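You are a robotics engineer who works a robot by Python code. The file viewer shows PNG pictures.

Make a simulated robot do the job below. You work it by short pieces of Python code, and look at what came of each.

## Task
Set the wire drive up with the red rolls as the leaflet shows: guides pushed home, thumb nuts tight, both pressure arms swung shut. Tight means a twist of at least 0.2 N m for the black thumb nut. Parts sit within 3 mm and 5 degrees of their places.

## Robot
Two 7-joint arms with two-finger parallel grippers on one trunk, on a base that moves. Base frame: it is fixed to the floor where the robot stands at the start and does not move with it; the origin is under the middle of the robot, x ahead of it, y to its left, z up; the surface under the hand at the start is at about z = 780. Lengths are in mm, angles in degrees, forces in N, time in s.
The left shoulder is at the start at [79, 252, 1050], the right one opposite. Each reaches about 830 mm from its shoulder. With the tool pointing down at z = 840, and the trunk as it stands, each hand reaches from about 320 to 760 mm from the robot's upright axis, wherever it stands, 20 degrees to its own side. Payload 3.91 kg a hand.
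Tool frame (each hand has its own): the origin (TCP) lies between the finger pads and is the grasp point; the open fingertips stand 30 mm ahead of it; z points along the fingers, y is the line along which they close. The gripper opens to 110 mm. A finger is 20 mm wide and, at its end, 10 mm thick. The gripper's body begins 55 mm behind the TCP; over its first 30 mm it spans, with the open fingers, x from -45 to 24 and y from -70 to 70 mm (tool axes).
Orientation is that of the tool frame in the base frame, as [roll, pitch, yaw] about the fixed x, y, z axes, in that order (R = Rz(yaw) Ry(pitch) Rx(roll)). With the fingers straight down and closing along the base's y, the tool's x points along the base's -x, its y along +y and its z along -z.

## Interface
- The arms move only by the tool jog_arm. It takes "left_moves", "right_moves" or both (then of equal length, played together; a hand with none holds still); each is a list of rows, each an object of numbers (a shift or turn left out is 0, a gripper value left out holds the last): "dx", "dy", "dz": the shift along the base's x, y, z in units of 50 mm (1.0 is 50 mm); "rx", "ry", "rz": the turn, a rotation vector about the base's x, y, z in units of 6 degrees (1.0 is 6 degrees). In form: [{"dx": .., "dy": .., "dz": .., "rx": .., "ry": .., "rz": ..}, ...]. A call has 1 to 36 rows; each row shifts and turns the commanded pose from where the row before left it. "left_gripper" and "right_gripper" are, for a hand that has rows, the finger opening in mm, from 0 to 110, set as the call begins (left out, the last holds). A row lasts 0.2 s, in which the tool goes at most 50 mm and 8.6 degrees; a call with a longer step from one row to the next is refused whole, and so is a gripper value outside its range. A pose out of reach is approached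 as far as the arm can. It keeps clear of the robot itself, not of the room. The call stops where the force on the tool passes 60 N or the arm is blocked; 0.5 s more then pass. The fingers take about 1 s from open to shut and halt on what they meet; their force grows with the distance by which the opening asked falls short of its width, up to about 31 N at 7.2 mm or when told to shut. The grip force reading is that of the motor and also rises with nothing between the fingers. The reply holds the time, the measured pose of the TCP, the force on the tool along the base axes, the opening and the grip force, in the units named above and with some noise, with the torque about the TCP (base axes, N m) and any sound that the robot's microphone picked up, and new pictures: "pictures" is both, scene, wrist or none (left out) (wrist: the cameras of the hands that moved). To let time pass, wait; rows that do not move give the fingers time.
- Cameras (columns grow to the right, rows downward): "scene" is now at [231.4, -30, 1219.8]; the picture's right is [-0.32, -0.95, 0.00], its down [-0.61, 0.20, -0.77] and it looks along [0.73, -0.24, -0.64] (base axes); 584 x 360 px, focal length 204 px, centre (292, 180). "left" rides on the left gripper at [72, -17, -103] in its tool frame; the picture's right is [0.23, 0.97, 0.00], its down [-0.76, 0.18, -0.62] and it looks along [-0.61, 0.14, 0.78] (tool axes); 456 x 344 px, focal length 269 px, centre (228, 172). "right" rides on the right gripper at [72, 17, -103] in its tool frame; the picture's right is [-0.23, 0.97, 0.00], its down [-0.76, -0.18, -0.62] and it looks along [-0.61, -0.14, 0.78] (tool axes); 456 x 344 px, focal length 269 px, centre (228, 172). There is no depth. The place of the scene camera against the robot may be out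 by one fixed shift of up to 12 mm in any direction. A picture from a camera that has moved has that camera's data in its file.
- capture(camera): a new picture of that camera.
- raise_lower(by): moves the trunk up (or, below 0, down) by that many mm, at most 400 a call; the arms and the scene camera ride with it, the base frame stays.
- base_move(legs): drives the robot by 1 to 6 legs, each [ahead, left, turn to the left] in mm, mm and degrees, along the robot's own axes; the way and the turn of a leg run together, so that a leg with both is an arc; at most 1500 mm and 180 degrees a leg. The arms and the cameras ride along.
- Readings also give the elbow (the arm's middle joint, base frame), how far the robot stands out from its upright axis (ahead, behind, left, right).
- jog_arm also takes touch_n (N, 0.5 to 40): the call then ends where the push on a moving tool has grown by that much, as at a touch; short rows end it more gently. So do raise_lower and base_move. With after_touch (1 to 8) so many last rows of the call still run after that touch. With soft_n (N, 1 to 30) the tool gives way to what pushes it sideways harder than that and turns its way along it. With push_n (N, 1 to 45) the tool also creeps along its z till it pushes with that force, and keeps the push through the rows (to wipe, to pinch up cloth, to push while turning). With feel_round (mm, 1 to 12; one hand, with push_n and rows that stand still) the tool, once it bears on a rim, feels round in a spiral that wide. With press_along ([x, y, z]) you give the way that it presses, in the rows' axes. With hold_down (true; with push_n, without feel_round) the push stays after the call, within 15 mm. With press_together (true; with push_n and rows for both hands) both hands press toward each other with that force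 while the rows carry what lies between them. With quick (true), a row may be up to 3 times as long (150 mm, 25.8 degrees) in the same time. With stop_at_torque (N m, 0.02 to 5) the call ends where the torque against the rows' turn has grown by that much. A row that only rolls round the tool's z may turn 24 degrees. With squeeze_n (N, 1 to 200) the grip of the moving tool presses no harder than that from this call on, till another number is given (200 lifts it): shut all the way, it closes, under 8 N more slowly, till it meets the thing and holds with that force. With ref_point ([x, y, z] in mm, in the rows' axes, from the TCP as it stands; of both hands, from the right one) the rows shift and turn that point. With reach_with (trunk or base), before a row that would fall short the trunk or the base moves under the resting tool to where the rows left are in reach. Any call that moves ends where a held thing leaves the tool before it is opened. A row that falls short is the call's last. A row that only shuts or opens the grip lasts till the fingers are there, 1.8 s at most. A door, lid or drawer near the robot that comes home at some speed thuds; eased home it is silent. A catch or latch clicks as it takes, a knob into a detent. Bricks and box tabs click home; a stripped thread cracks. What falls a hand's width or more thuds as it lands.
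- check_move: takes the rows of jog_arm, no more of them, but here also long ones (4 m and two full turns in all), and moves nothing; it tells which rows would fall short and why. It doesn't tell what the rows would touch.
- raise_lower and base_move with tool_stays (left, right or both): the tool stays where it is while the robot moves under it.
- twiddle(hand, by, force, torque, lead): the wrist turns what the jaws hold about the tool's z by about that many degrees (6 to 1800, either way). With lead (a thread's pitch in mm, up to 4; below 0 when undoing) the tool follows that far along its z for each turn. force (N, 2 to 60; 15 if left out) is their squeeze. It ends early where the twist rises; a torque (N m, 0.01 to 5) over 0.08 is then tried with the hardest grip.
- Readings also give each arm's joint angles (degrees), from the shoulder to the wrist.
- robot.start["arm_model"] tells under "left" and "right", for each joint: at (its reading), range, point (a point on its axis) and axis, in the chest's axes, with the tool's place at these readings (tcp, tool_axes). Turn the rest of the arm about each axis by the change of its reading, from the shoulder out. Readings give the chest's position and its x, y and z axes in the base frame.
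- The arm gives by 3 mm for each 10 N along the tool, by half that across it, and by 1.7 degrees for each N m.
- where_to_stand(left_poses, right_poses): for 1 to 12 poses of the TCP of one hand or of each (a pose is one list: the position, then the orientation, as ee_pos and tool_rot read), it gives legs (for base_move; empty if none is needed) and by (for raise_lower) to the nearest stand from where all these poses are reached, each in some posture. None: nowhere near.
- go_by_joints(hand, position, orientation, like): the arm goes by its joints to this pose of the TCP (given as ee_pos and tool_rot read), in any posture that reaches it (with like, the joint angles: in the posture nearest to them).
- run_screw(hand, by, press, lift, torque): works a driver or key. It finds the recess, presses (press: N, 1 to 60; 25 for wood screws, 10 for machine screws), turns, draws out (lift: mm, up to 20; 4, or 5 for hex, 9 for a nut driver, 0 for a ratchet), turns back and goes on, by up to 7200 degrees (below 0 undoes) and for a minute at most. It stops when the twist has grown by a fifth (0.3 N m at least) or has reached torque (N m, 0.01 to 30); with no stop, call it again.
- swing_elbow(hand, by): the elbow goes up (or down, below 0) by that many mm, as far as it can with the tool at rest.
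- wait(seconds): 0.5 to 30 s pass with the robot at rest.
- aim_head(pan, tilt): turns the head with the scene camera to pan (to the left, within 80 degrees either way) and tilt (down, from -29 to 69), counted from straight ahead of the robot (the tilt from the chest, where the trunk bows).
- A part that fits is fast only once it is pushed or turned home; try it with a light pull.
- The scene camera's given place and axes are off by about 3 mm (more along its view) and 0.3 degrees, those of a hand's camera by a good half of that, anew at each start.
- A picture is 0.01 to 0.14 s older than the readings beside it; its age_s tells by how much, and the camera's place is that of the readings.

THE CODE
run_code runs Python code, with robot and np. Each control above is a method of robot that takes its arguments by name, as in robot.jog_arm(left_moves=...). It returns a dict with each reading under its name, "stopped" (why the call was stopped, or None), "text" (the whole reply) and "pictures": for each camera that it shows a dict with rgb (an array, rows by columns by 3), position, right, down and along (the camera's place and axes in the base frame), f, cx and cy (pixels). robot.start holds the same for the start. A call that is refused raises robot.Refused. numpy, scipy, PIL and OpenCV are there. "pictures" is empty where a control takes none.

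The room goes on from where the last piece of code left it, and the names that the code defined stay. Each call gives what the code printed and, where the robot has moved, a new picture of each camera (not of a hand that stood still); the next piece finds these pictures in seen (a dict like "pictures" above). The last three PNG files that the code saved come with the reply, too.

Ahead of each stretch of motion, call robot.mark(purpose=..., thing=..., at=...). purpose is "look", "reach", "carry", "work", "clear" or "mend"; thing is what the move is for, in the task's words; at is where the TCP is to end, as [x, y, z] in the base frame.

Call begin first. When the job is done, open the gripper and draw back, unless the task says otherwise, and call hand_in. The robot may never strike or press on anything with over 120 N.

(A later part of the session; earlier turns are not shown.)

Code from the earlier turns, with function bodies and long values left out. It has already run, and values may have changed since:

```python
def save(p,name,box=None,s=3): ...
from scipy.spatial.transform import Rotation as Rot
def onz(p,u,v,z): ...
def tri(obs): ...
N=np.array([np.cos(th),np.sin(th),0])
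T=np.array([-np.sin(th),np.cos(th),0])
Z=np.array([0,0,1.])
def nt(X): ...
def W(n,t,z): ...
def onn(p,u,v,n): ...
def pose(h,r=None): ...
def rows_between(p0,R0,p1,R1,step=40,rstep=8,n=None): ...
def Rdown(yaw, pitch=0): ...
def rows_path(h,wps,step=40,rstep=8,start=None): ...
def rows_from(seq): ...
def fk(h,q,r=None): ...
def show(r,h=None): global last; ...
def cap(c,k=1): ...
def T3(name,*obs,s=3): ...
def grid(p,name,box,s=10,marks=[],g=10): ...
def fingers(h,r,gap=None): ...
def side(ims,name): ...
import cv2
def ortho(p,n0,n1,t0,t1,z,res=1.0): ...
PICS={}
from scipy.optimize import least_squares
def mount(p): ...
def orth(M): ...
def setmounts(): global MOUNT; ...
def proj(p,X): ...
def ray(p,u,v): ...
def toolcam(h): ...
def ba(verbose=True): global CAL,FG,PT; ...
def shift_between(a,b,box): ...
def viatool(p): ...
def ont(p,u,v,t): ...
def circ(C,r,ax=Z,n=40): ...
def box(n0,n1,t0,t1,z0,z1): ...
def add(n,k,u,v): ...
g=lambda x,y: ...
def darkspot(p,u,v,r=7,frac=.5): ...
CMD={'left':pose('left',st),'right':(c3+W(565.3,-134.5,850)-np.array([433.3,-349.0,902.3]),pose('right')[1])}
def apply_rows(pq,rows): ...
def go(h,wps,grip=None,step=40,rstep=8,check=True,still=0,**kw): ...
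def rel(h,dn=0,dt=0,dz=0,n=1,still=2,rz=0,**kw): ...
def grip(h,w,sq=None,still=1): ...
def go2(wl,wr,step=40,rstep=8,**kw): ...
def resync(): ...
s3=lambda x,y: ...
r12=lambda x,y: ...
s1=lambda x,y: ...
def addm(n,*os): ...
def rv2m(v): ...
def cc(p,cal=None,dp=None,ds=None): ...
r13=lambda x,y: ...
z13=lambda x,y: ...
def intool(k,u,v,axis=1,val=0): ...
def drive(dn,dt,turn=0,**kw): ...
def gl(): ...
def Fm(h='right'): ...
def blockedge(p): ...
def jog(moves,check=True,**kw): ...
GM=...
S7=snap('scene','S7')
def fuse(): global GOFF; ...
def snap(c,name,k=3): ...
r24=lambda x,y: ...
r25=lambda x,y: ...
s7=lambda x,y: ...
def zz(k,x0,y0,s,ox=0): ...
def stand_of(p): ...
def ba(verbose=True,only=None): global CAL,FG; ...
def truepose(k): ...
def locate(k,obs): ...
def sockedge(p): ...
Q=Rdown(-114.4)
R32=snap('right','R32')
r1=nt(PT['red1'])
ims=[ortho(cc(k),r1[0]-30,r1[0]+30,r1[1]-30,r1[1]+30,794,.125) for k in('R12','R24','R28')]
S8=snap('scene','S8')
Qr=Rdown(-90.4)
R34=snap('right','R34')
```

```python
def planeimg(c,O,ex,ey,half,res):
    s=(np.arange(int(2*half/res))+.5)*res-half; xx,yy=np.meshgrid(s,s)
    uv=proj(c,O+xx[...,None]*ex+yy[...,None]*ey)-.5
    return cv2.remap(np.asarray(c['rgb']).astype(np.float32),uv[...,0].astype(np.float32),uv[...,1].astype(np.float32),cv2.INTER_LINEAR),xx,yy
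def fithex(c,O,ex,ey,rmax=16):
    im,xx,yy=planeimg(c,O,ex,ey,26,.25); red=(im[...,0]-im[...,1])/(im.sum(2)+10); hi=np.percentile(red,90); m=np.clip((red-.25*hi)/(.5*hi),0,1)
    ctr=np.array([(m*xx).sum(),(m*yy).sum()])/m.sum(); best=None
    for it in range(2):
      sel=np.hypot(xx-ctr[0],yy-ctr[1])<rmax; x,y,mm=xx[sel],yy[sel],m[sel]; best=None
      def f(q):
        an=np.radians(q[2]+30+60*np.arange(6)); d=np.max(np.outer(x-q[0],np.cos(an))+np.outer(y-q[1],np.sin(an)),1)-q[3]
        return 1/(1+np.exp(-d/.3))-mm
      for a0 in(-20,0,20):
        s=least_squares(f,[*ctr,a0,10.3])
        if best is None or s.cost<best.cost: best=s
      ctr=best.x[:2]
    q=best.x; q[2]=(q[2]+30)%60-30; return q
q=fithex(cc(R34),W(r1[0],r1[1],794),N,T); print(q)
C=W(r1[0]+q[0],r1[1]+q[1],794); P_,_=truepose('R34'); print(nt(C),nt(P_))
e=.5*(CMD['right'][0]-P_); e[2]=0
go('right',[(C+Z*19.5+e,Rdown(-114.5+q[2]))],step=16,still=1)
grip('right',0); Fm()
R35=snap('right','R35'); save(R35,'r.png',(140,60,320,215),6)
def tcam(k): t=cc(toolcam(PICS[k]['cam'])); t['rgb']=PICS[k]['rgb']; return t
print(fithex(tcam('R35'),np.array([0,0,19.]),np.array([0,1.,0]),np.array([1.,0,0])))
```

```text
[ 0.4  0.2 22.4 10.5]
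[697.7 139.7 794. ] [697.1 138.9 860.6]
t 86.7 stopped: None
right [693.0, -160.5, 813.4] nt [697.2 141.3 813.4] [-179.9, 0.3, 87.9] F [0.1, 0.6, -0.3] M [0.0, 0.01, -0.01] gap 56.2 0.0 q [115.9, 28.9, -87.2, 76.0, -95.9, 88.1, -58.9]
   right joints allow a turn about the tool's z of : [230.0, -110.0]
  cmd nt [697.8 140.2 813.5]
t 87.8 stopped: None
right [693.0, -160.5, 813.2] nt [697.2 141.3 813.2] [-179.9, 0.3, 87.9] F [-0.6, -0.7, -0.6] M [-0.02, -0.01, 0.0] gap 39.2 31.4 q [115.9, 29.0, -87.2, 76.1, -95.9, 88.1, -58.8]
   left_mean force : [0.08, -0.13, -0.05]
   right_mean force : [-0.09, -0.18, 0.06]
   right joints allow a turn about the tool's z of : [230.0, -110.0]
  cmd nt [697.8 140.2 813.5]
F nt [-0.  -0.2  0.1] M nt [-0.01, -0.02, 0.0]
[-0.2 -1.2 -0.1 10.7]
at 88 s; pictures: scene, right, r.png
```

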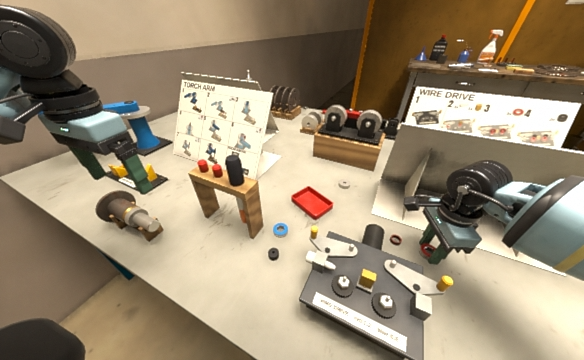

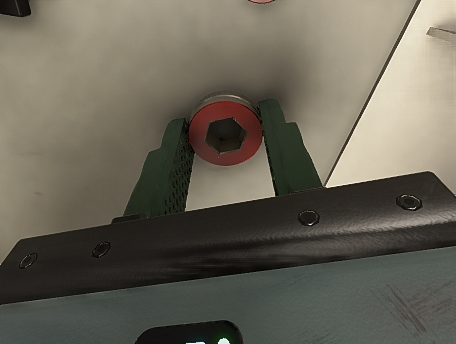

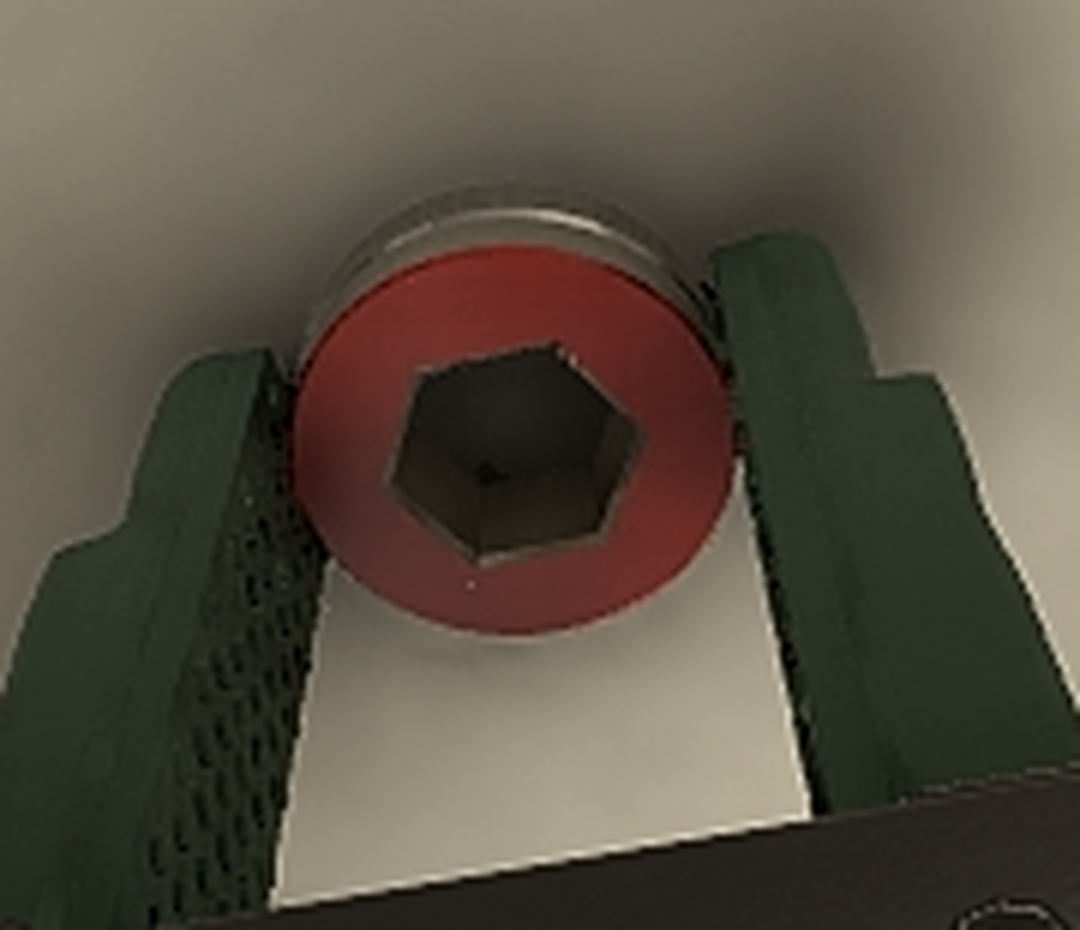

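```python
a=zz('R24',165,10,9); c=cc('R24')
for pts,ctr in (([(222,367),(362,330),(472,446),(432,583),(299,612),(199,511)],'lstud'),([(508,1297),(616,1277),(693,1343),(655,1432),(476,1385)],'rstud')):
    X=np.array([nt(onz(c,*a(x,y)[1:],863))[:2] for x,y in pts]); e=np.diff(X,axis=0); print(X.mean(0),nt(PT[ctr]),(np.degrees(np.arctan2(e[:,1],e[:,0]))+30)%60-30,np.linalg.norm(e,axis=1))
Q=Rdown(-114.3); p_,Q0_=CMD['right']
HR=W(494,233.4,0); HL=W(493.5,305.7,0)
robot.mark(purpose='carry',thing='red roll',at=(HR+Z*882).tolist())
go('right',[(p_+Z*35,Q0_),(W(685,146,885),Rdown(-96)),(W(650,163,920),Rdown(-101)),(W(530,218,930),Rdown(-112)),(W(496,234,925),Q),(W(494.2,234.6,911),Q)],step=36,still=2)
R36=snap('right','R36'); grid(cc(R36),'r.png',(140,0,440,215),6,[PT[k] for k in('lstud','rstud','lpin','rpin','sock_FL','sock_BL','rpiv')])
```

```text
[493.4 305.7] [493.5 305.7 876.1] [ 0.5  0.9 -1.4 -1.  -0.4] [9.1 9.5 9.1 9.1 8.8]
[494.4 235.1] [494.  233.4 875.7] [-0.6  1.3 -0.6 28.6] [ 8.9  9.1  9.6 15.7]
t 90.7 stopped: None
right [545.6, 9.9, 909.5] nt [492.4 235.3 909.5] [-179.8, -0.2, 65.8] F [0.5, -0.3, -0.8] M [-0.04, -0.01, 0.0] gap 39.2 31.1 q [125.4, 26.2, -83.7, 115.6, -84.6, 95.5, 6.0]
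   left_mean force : [0.46, -0.08, -0.09]
   right_mean force : [0.16, -0.29, -1.23]
   right joints allow a turn about the tool's z of : [170.0, -170.0]
  cmd nt [494.2 234.6 911. ]
at 91 s; pictures: scene, right, r.png
```

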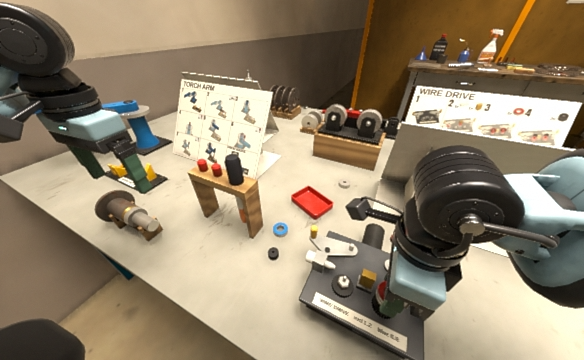

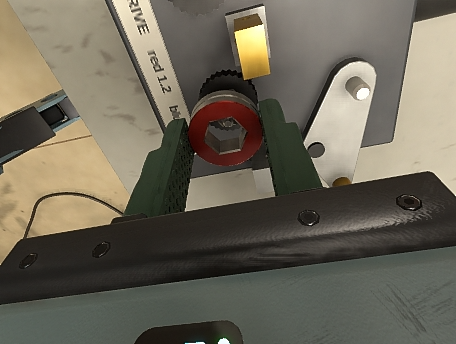

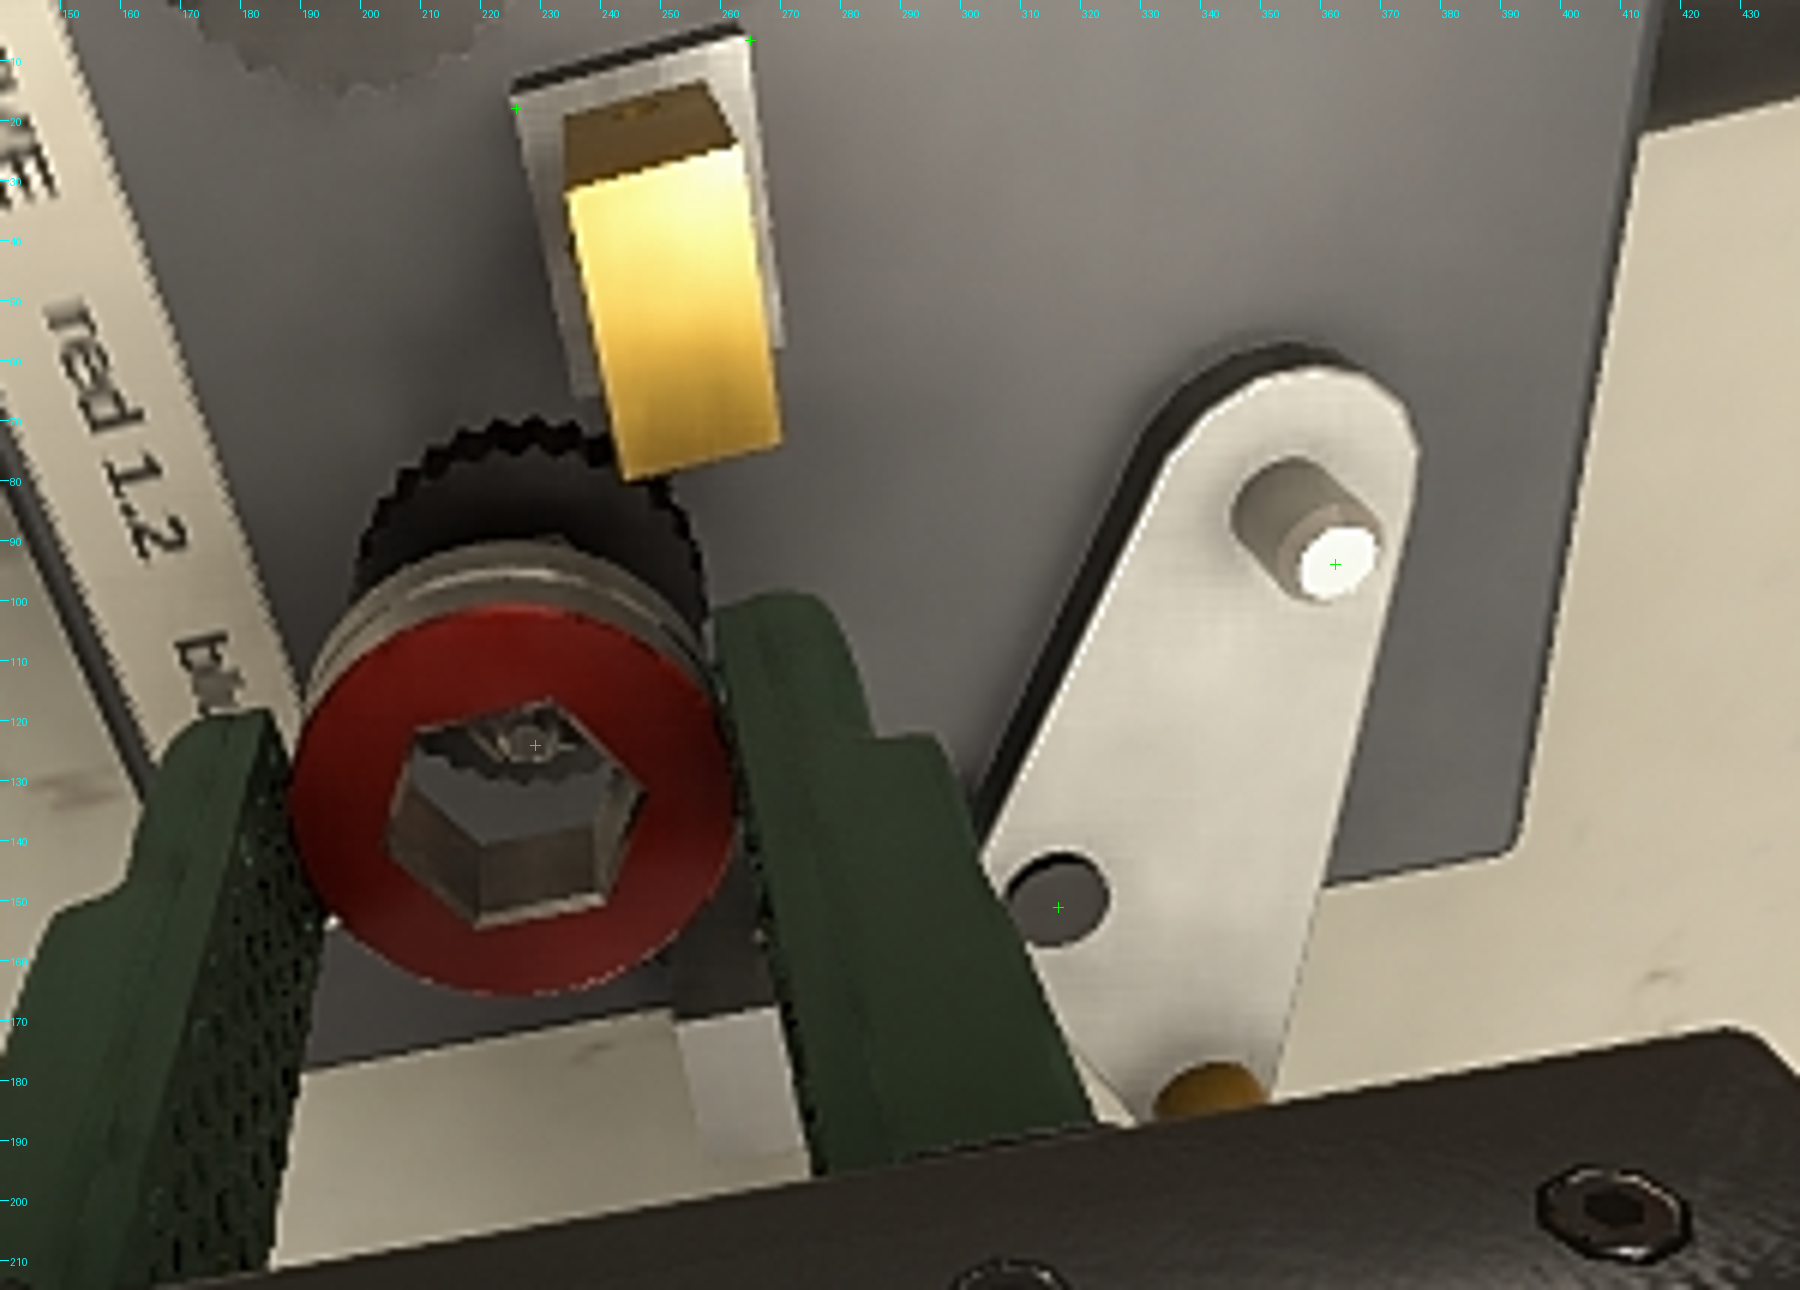

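```python
a=zz('R36',140,0,6)
P_,Q_=locate('R36',dict(rstud=a(531,742),rpin=a(1338,563),rpiv=a(1057,904),sock_FL=a(509,98),sock_BL=a(746,31),sock_FR=a(577,396),sock_BR=a(785,346)))
q=fithex(tcam('R36'),np.array([0,0,19.]),np.array([0,1.,0]),np.array([1.,0,0])); print(q)
d=nt(PT['rstud']-(P_+Q_.apply([q[1],q[0],33]))); print(d)
robot.mark(purpose='work',thing='red roll',at=(HR+Z*882).tolist())
rel('right',d[0],d[1],-11,2,1)
R37=snap('right','R37'); grid(cc(R37),'r.png',(140,0,440,215),6,[PT[k] for k in('lstud','rstud','lpin','rpin','sock_FL','sock_BL','rpiv')])
```

```text
true [492.6 234.7 909.9] [-179.8   -0.2   65.8] res [-0.2 -0.4 -0.2 -0.8  0.   0.   0.3 -0.1  0.2 -0.3 -0.7  1.   0.5  0.7]
[-0.  -1.1  0.5 10.8]
[ 1.5 -0.3 -1.2]
t 91.5 stopped: None
right [548.6, 8.3, 900.1] nt [495.8 235.1 900.1] [-179.8, -0.2, 65.8] F [1.1, -0.3, -1.4] M [-0.01, 0.0, 0.03] gap 39.2 31.5 q [124.5, 26.3, -84.5, 115.3, -85.9, 94.8, 5.5]
   right joints allow a turn about the tool's z of : [170.0, -170.0]
  cmd nt [495.7 234.3 900. ]
at 91 s; pictures: scene, right, r.png
```

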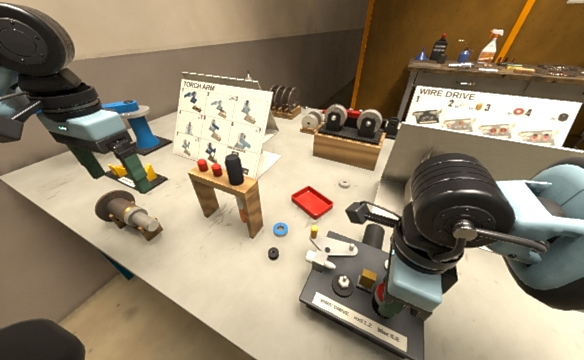

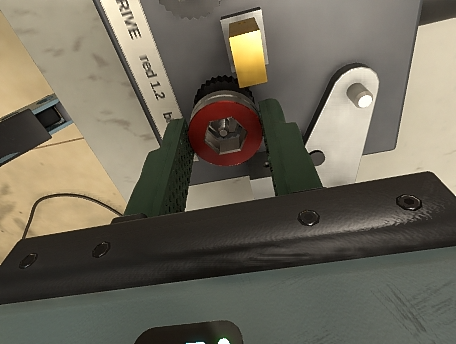

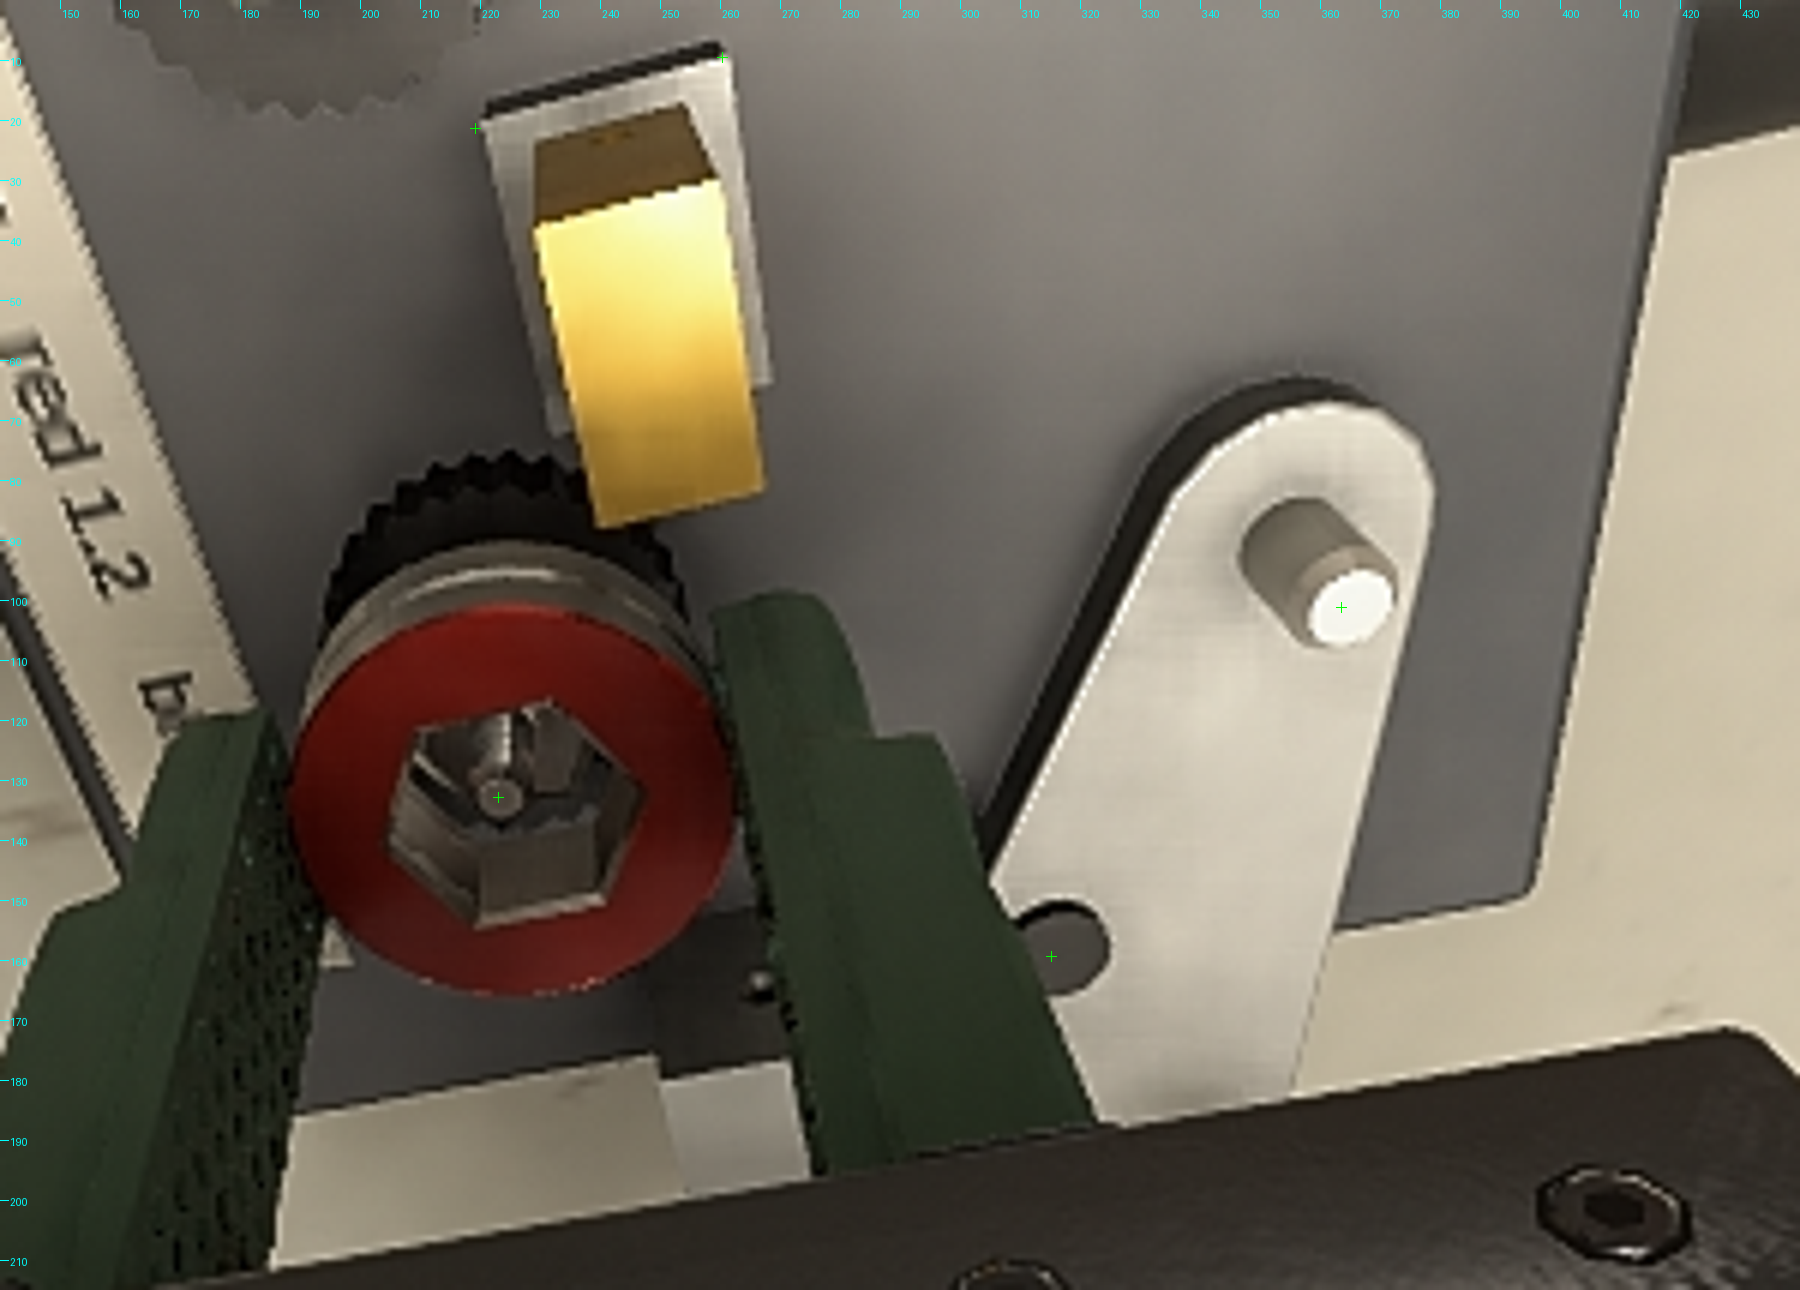

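```python
a=zz('R37',140,0,6)
P_,Q_=locate('R37',dict(rstud=a(500,798),rpin=a(1350,607),rpiv=a(1058,952),sock_FL=a(481,122),sock_BL=a(730,53),sock_FR=a(552,437),sock_BR=a(772,384)))
d=nt(PT['rstud']-(P_+Q_.apply([q[1],q[0],33]))); print(d)
rel('right',d[0]*.8,d[1]*.8,-1.5,1,0)
r=rel('right',0,0,-19,8,2,touch_n=8); Fm()
R38=snap('right','R38'); grid(cc(R38),'r.png',(140,0,440,215),6,[PT[k] for k in('lstud','rstud','lpin','rpin','sock_FL','sock_BL','rpiv')])
```

```text
true [495.2 234.6 900.1] [-179.8   -0.2   65.8] res [ 0.5 -0.4 -0.  -0.4 -0.2  0.4 -0.   0.1 -0.1 -0.2 -0.5  0.4  0.3  0.3]
[-1.  -0.3  8.6]
t 91.9 stopped: None
right [548.1, 8.9, 897.9] nt [495.1 235.4 897.9] [-179.8, -0.2, 65.8] F [0.4, 0.4, -0.9] M [0.0, 0.01, 0.01] gap 39.2 31.1 q [124.2, 26.4, -84.7, 115.6, -86.2, 94.6, 5.6]
   right joints allow a turn about the tool's z of : [170.0, -170.0]
  cmd nt [494.9 234.1 898.5]
t 94.2 stopped: stopped in row 9 (right hand): the force on the tool changed by as much as was asked; the commanded pose now lies on the row's line, as far along as the tool got
right [547.4, 8.8, 883.3] nt [494.5 235.  883.3] [-179.6, 0.0, 65.7] F [-3.0, 0.6, 1.5] M [-0.04, 0.09, -0.02] gap 39.2 30.8 q [122.8, 26.4, -85.7, 115.7, -88.0, 93.8, 5.6]
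   right joints allow a turn about the tool's z of : [170.0, -170.0]
   stopped in row 9 (right hand) : the force on the tool changed by as much as was asked; the commanded pose now lies on the row's line, as far along as the tool got
  cmd nt [494.9 234.1 883.3]
F nt [-3.  -0.7  1.5] M nt [-0.07, 0.07, -0.02]
at 94 s; pictures: scene, right, r.png
```

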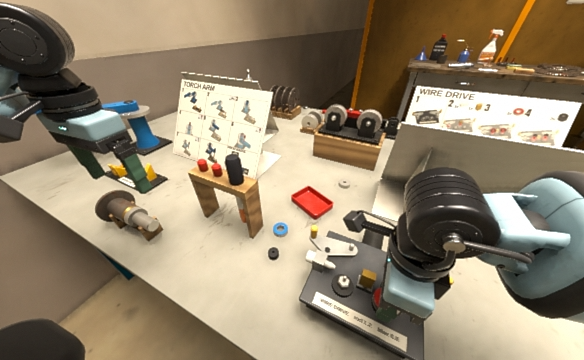

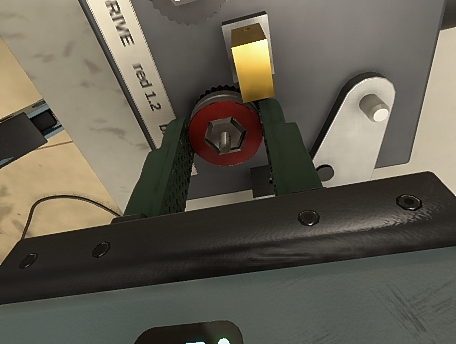

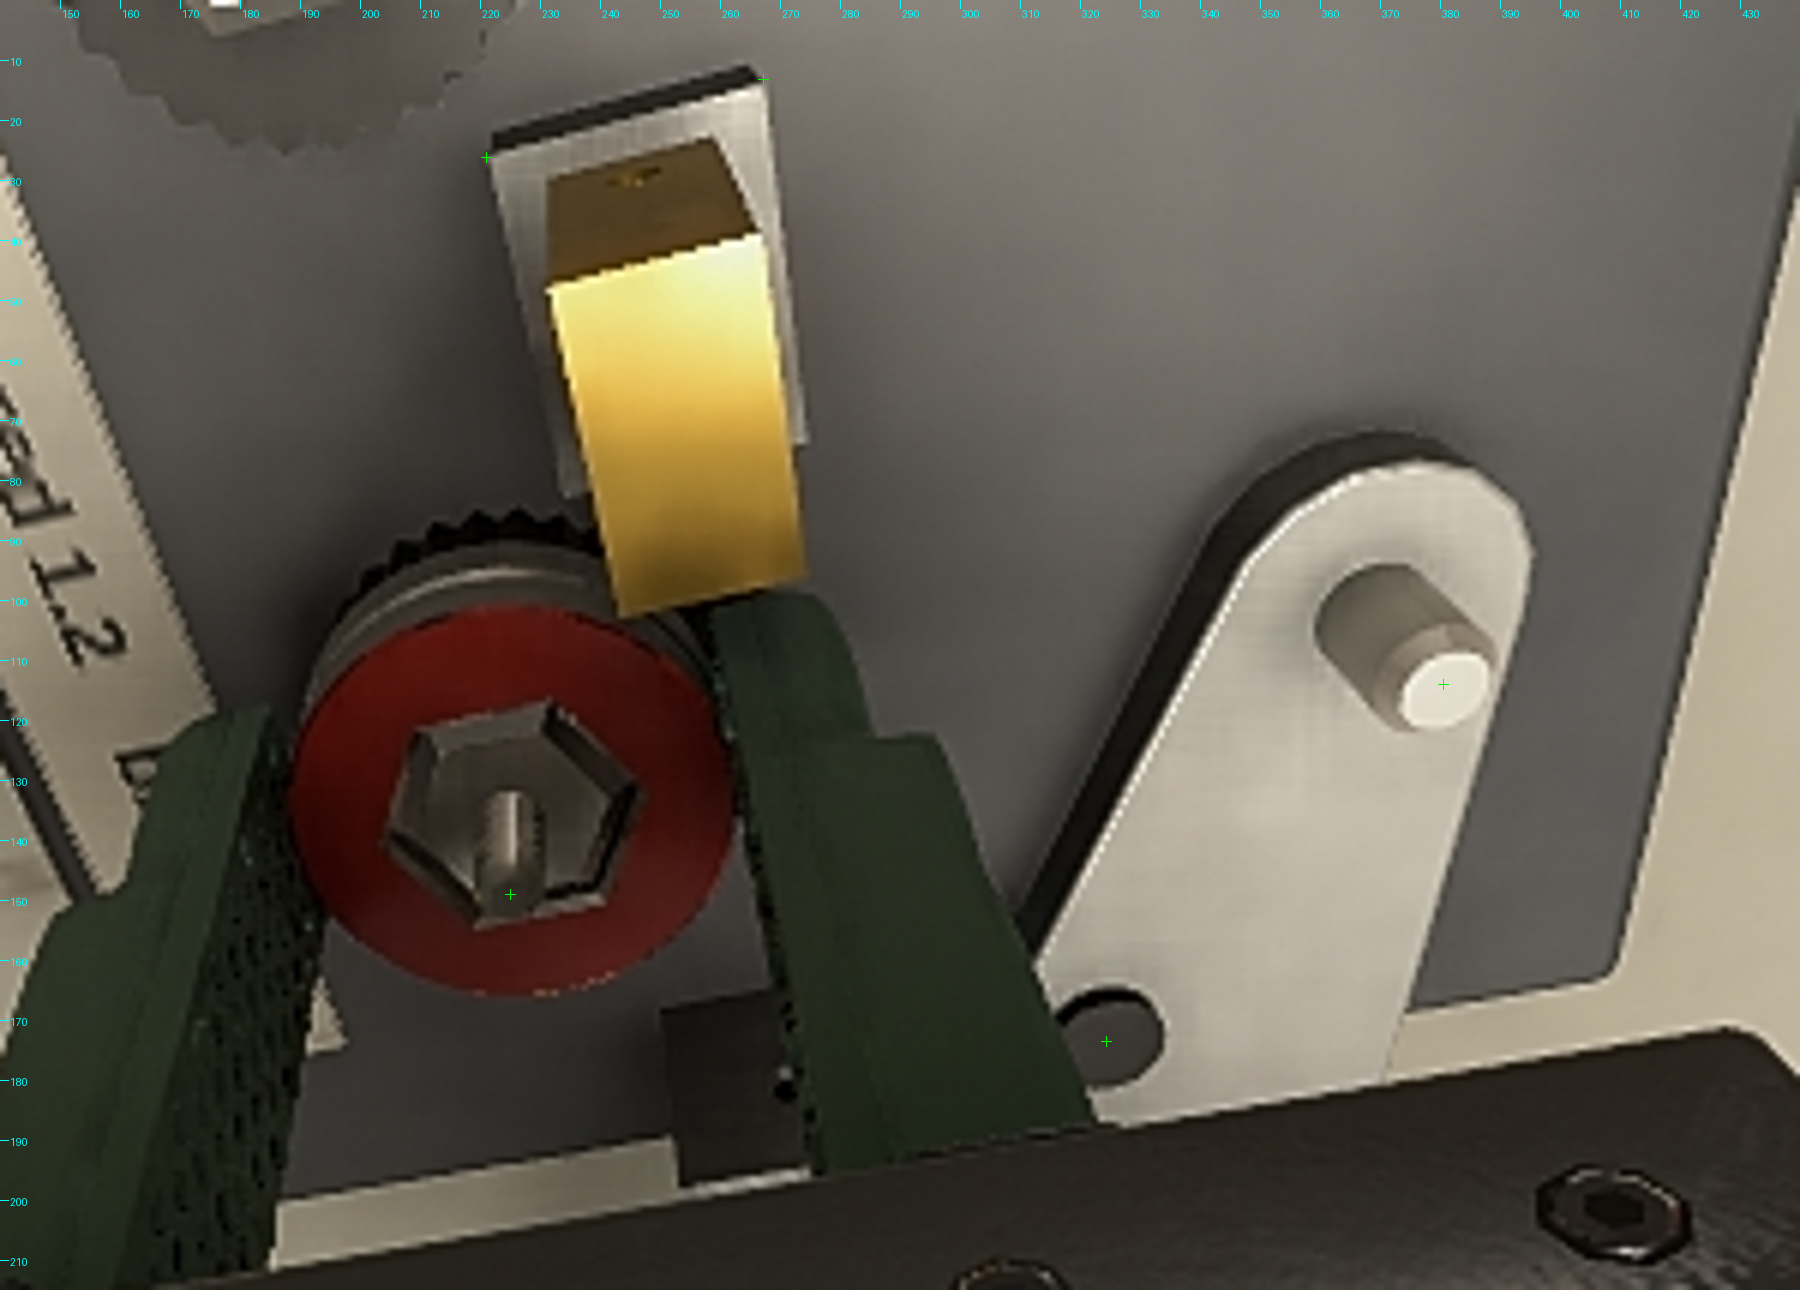

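```python
r=rel('right',-0.6,0,-3.5,2,2); Fm()
R39=snap('right','R39')
print(shift_between(np.asarray(R38['rgb'],np.float32).mean(2),np.asarray(R39['rgb'],np.float32).mean(2),(300,60,420,170)))
if Fm()[2]>6:
    robot.mark(purpose='clear',thing='red roll',at=W(494,234,940).tolist())
    rel('right',0,0,3,1,1,right_gripper=52)
    go('right',[(W(494,234,905),Q),(W(494,234,945),Q)],step=22)
    R40=snap('right','R40'); S9=snap('scene','S9'); save(R40,'r.png',(100,0,400,200),5)
```

```text
t 95.1 stopped: None
right [547.2, 8.9, 883.2] nt [494.2 235.  883.2] [-180.0, 0.0, 65.7] F [-0.5, -0.8, 6.4] M [-0.15, 0.03, -0.01] gap 39.2 31.2 q [122.8, 26.4, -85.8, 115.9, -88.3, 93.8, 5.8]
   left_mean force : [-0.53, -0.4, 0.15]
   right_mean force : [-1.27, -0.14, 6.93]
   right joints allow a turn about the tool's z of : [160.0, -170.0]
  cmd nt [494.3 234.1 879.8]
F nt [-1.1 -0.7  6.9] M nt [-0.15, -0.03, -0.01]
[-0.17000000178813934, -0.20999999344348907]
F nt [-1.1 -0.7  6.9] M nt [-0.15, -0.03, -0.01]
t 95.9 stopped: None
right [546.0, 8.2, 882.6] nt [493.4 233.9 882.6] [-180.0, 0.0, 65.7] F [0.1, 0.4, -0.5] M [0.04, -0.02, 0.0] gap 52.4 0.0 q [122.8, 26.4, -85.8, 116.0, -88.4, 93.8, 5.9]
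   right joints allow a turn about the tool's z of : [170.0, -170.0]
  cmd nt [494.3 234.1 882.8]
t 97.2 stopped: None
right [546.4, 8.9, 944.2] nt [493.5 234.7 944.2] [-180.0, 0.0, 65.7] F [-0.1, -0.6, -0.7] M [0.03, 0.01, 0.01] gap 52.4 0.1 q [128.2, 25.6, -80.4, 114.1, -80.8, 98.8, 5.8]
   right joints allow a turn about the tool's z of : [170.0, -170.0]
  cmd nt [494. 234. 945.]
at 97 s; pictures: scene, right, r.png
```

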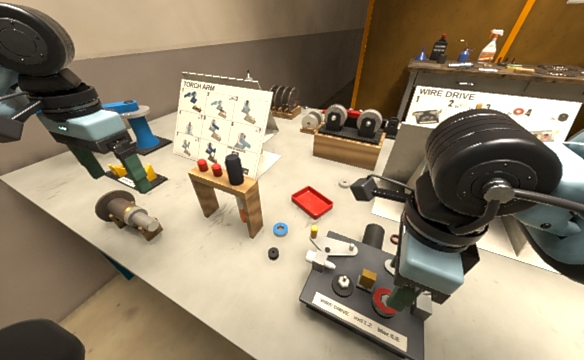

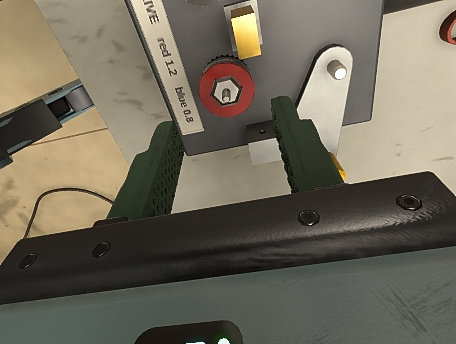

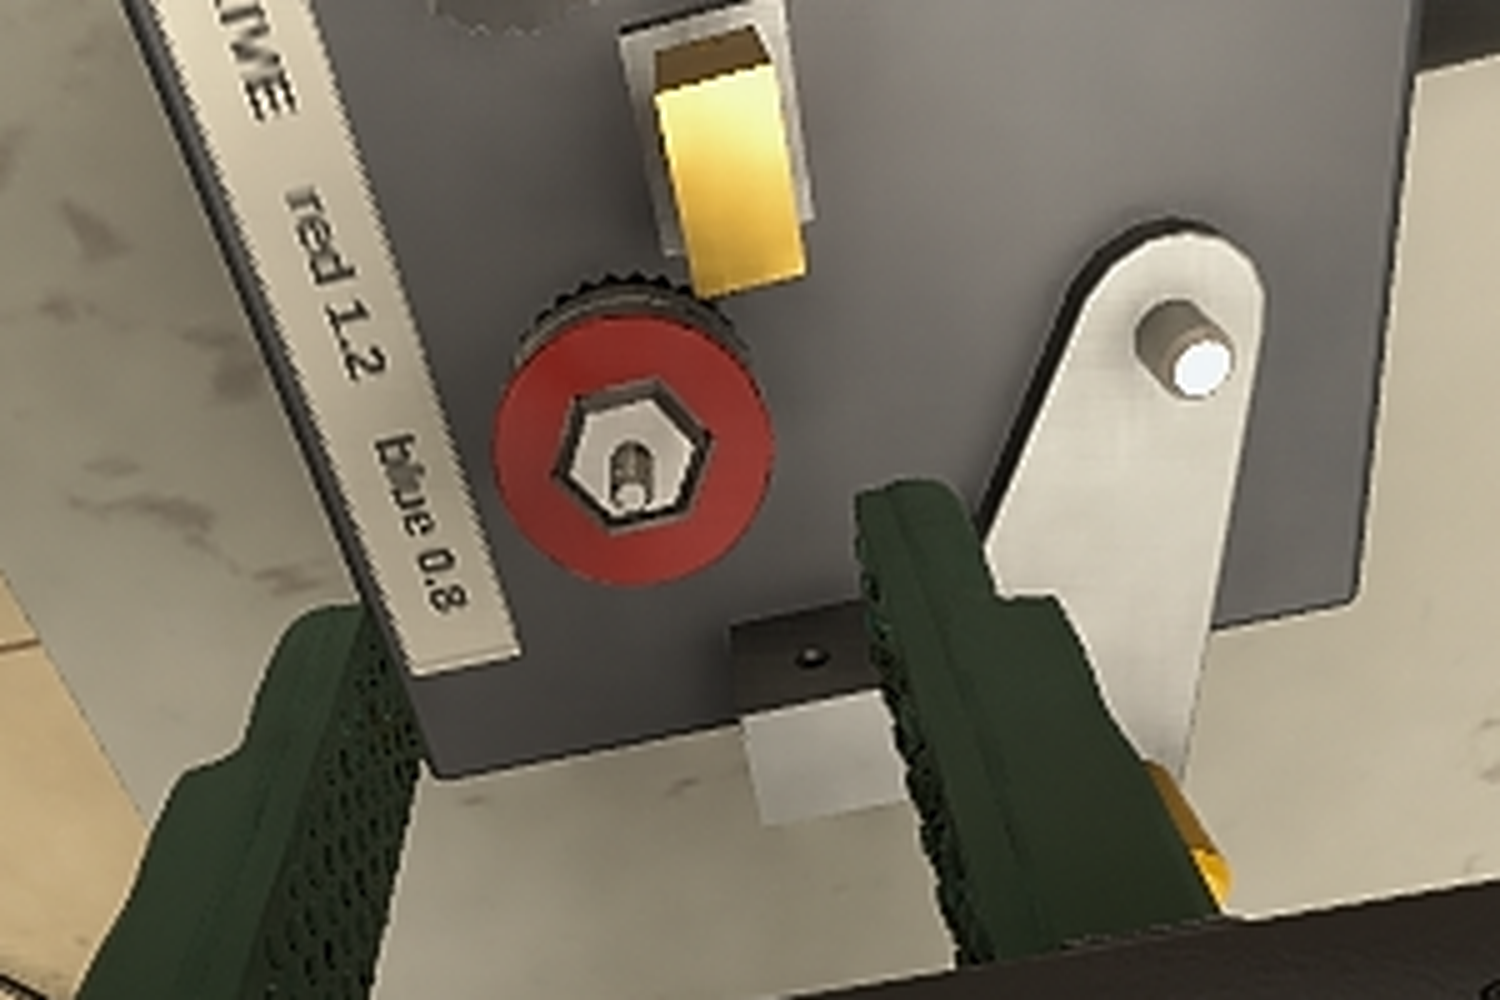

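```python
grid(S7,'a.png',(0,90,200,250),9); grid(S7,'b.png',(255,70,420,190),10); grid(S7,'c.png',(400,20,584,110),10)
```

```text
at 97 s; pictures: a.png, b.png, c.png
```

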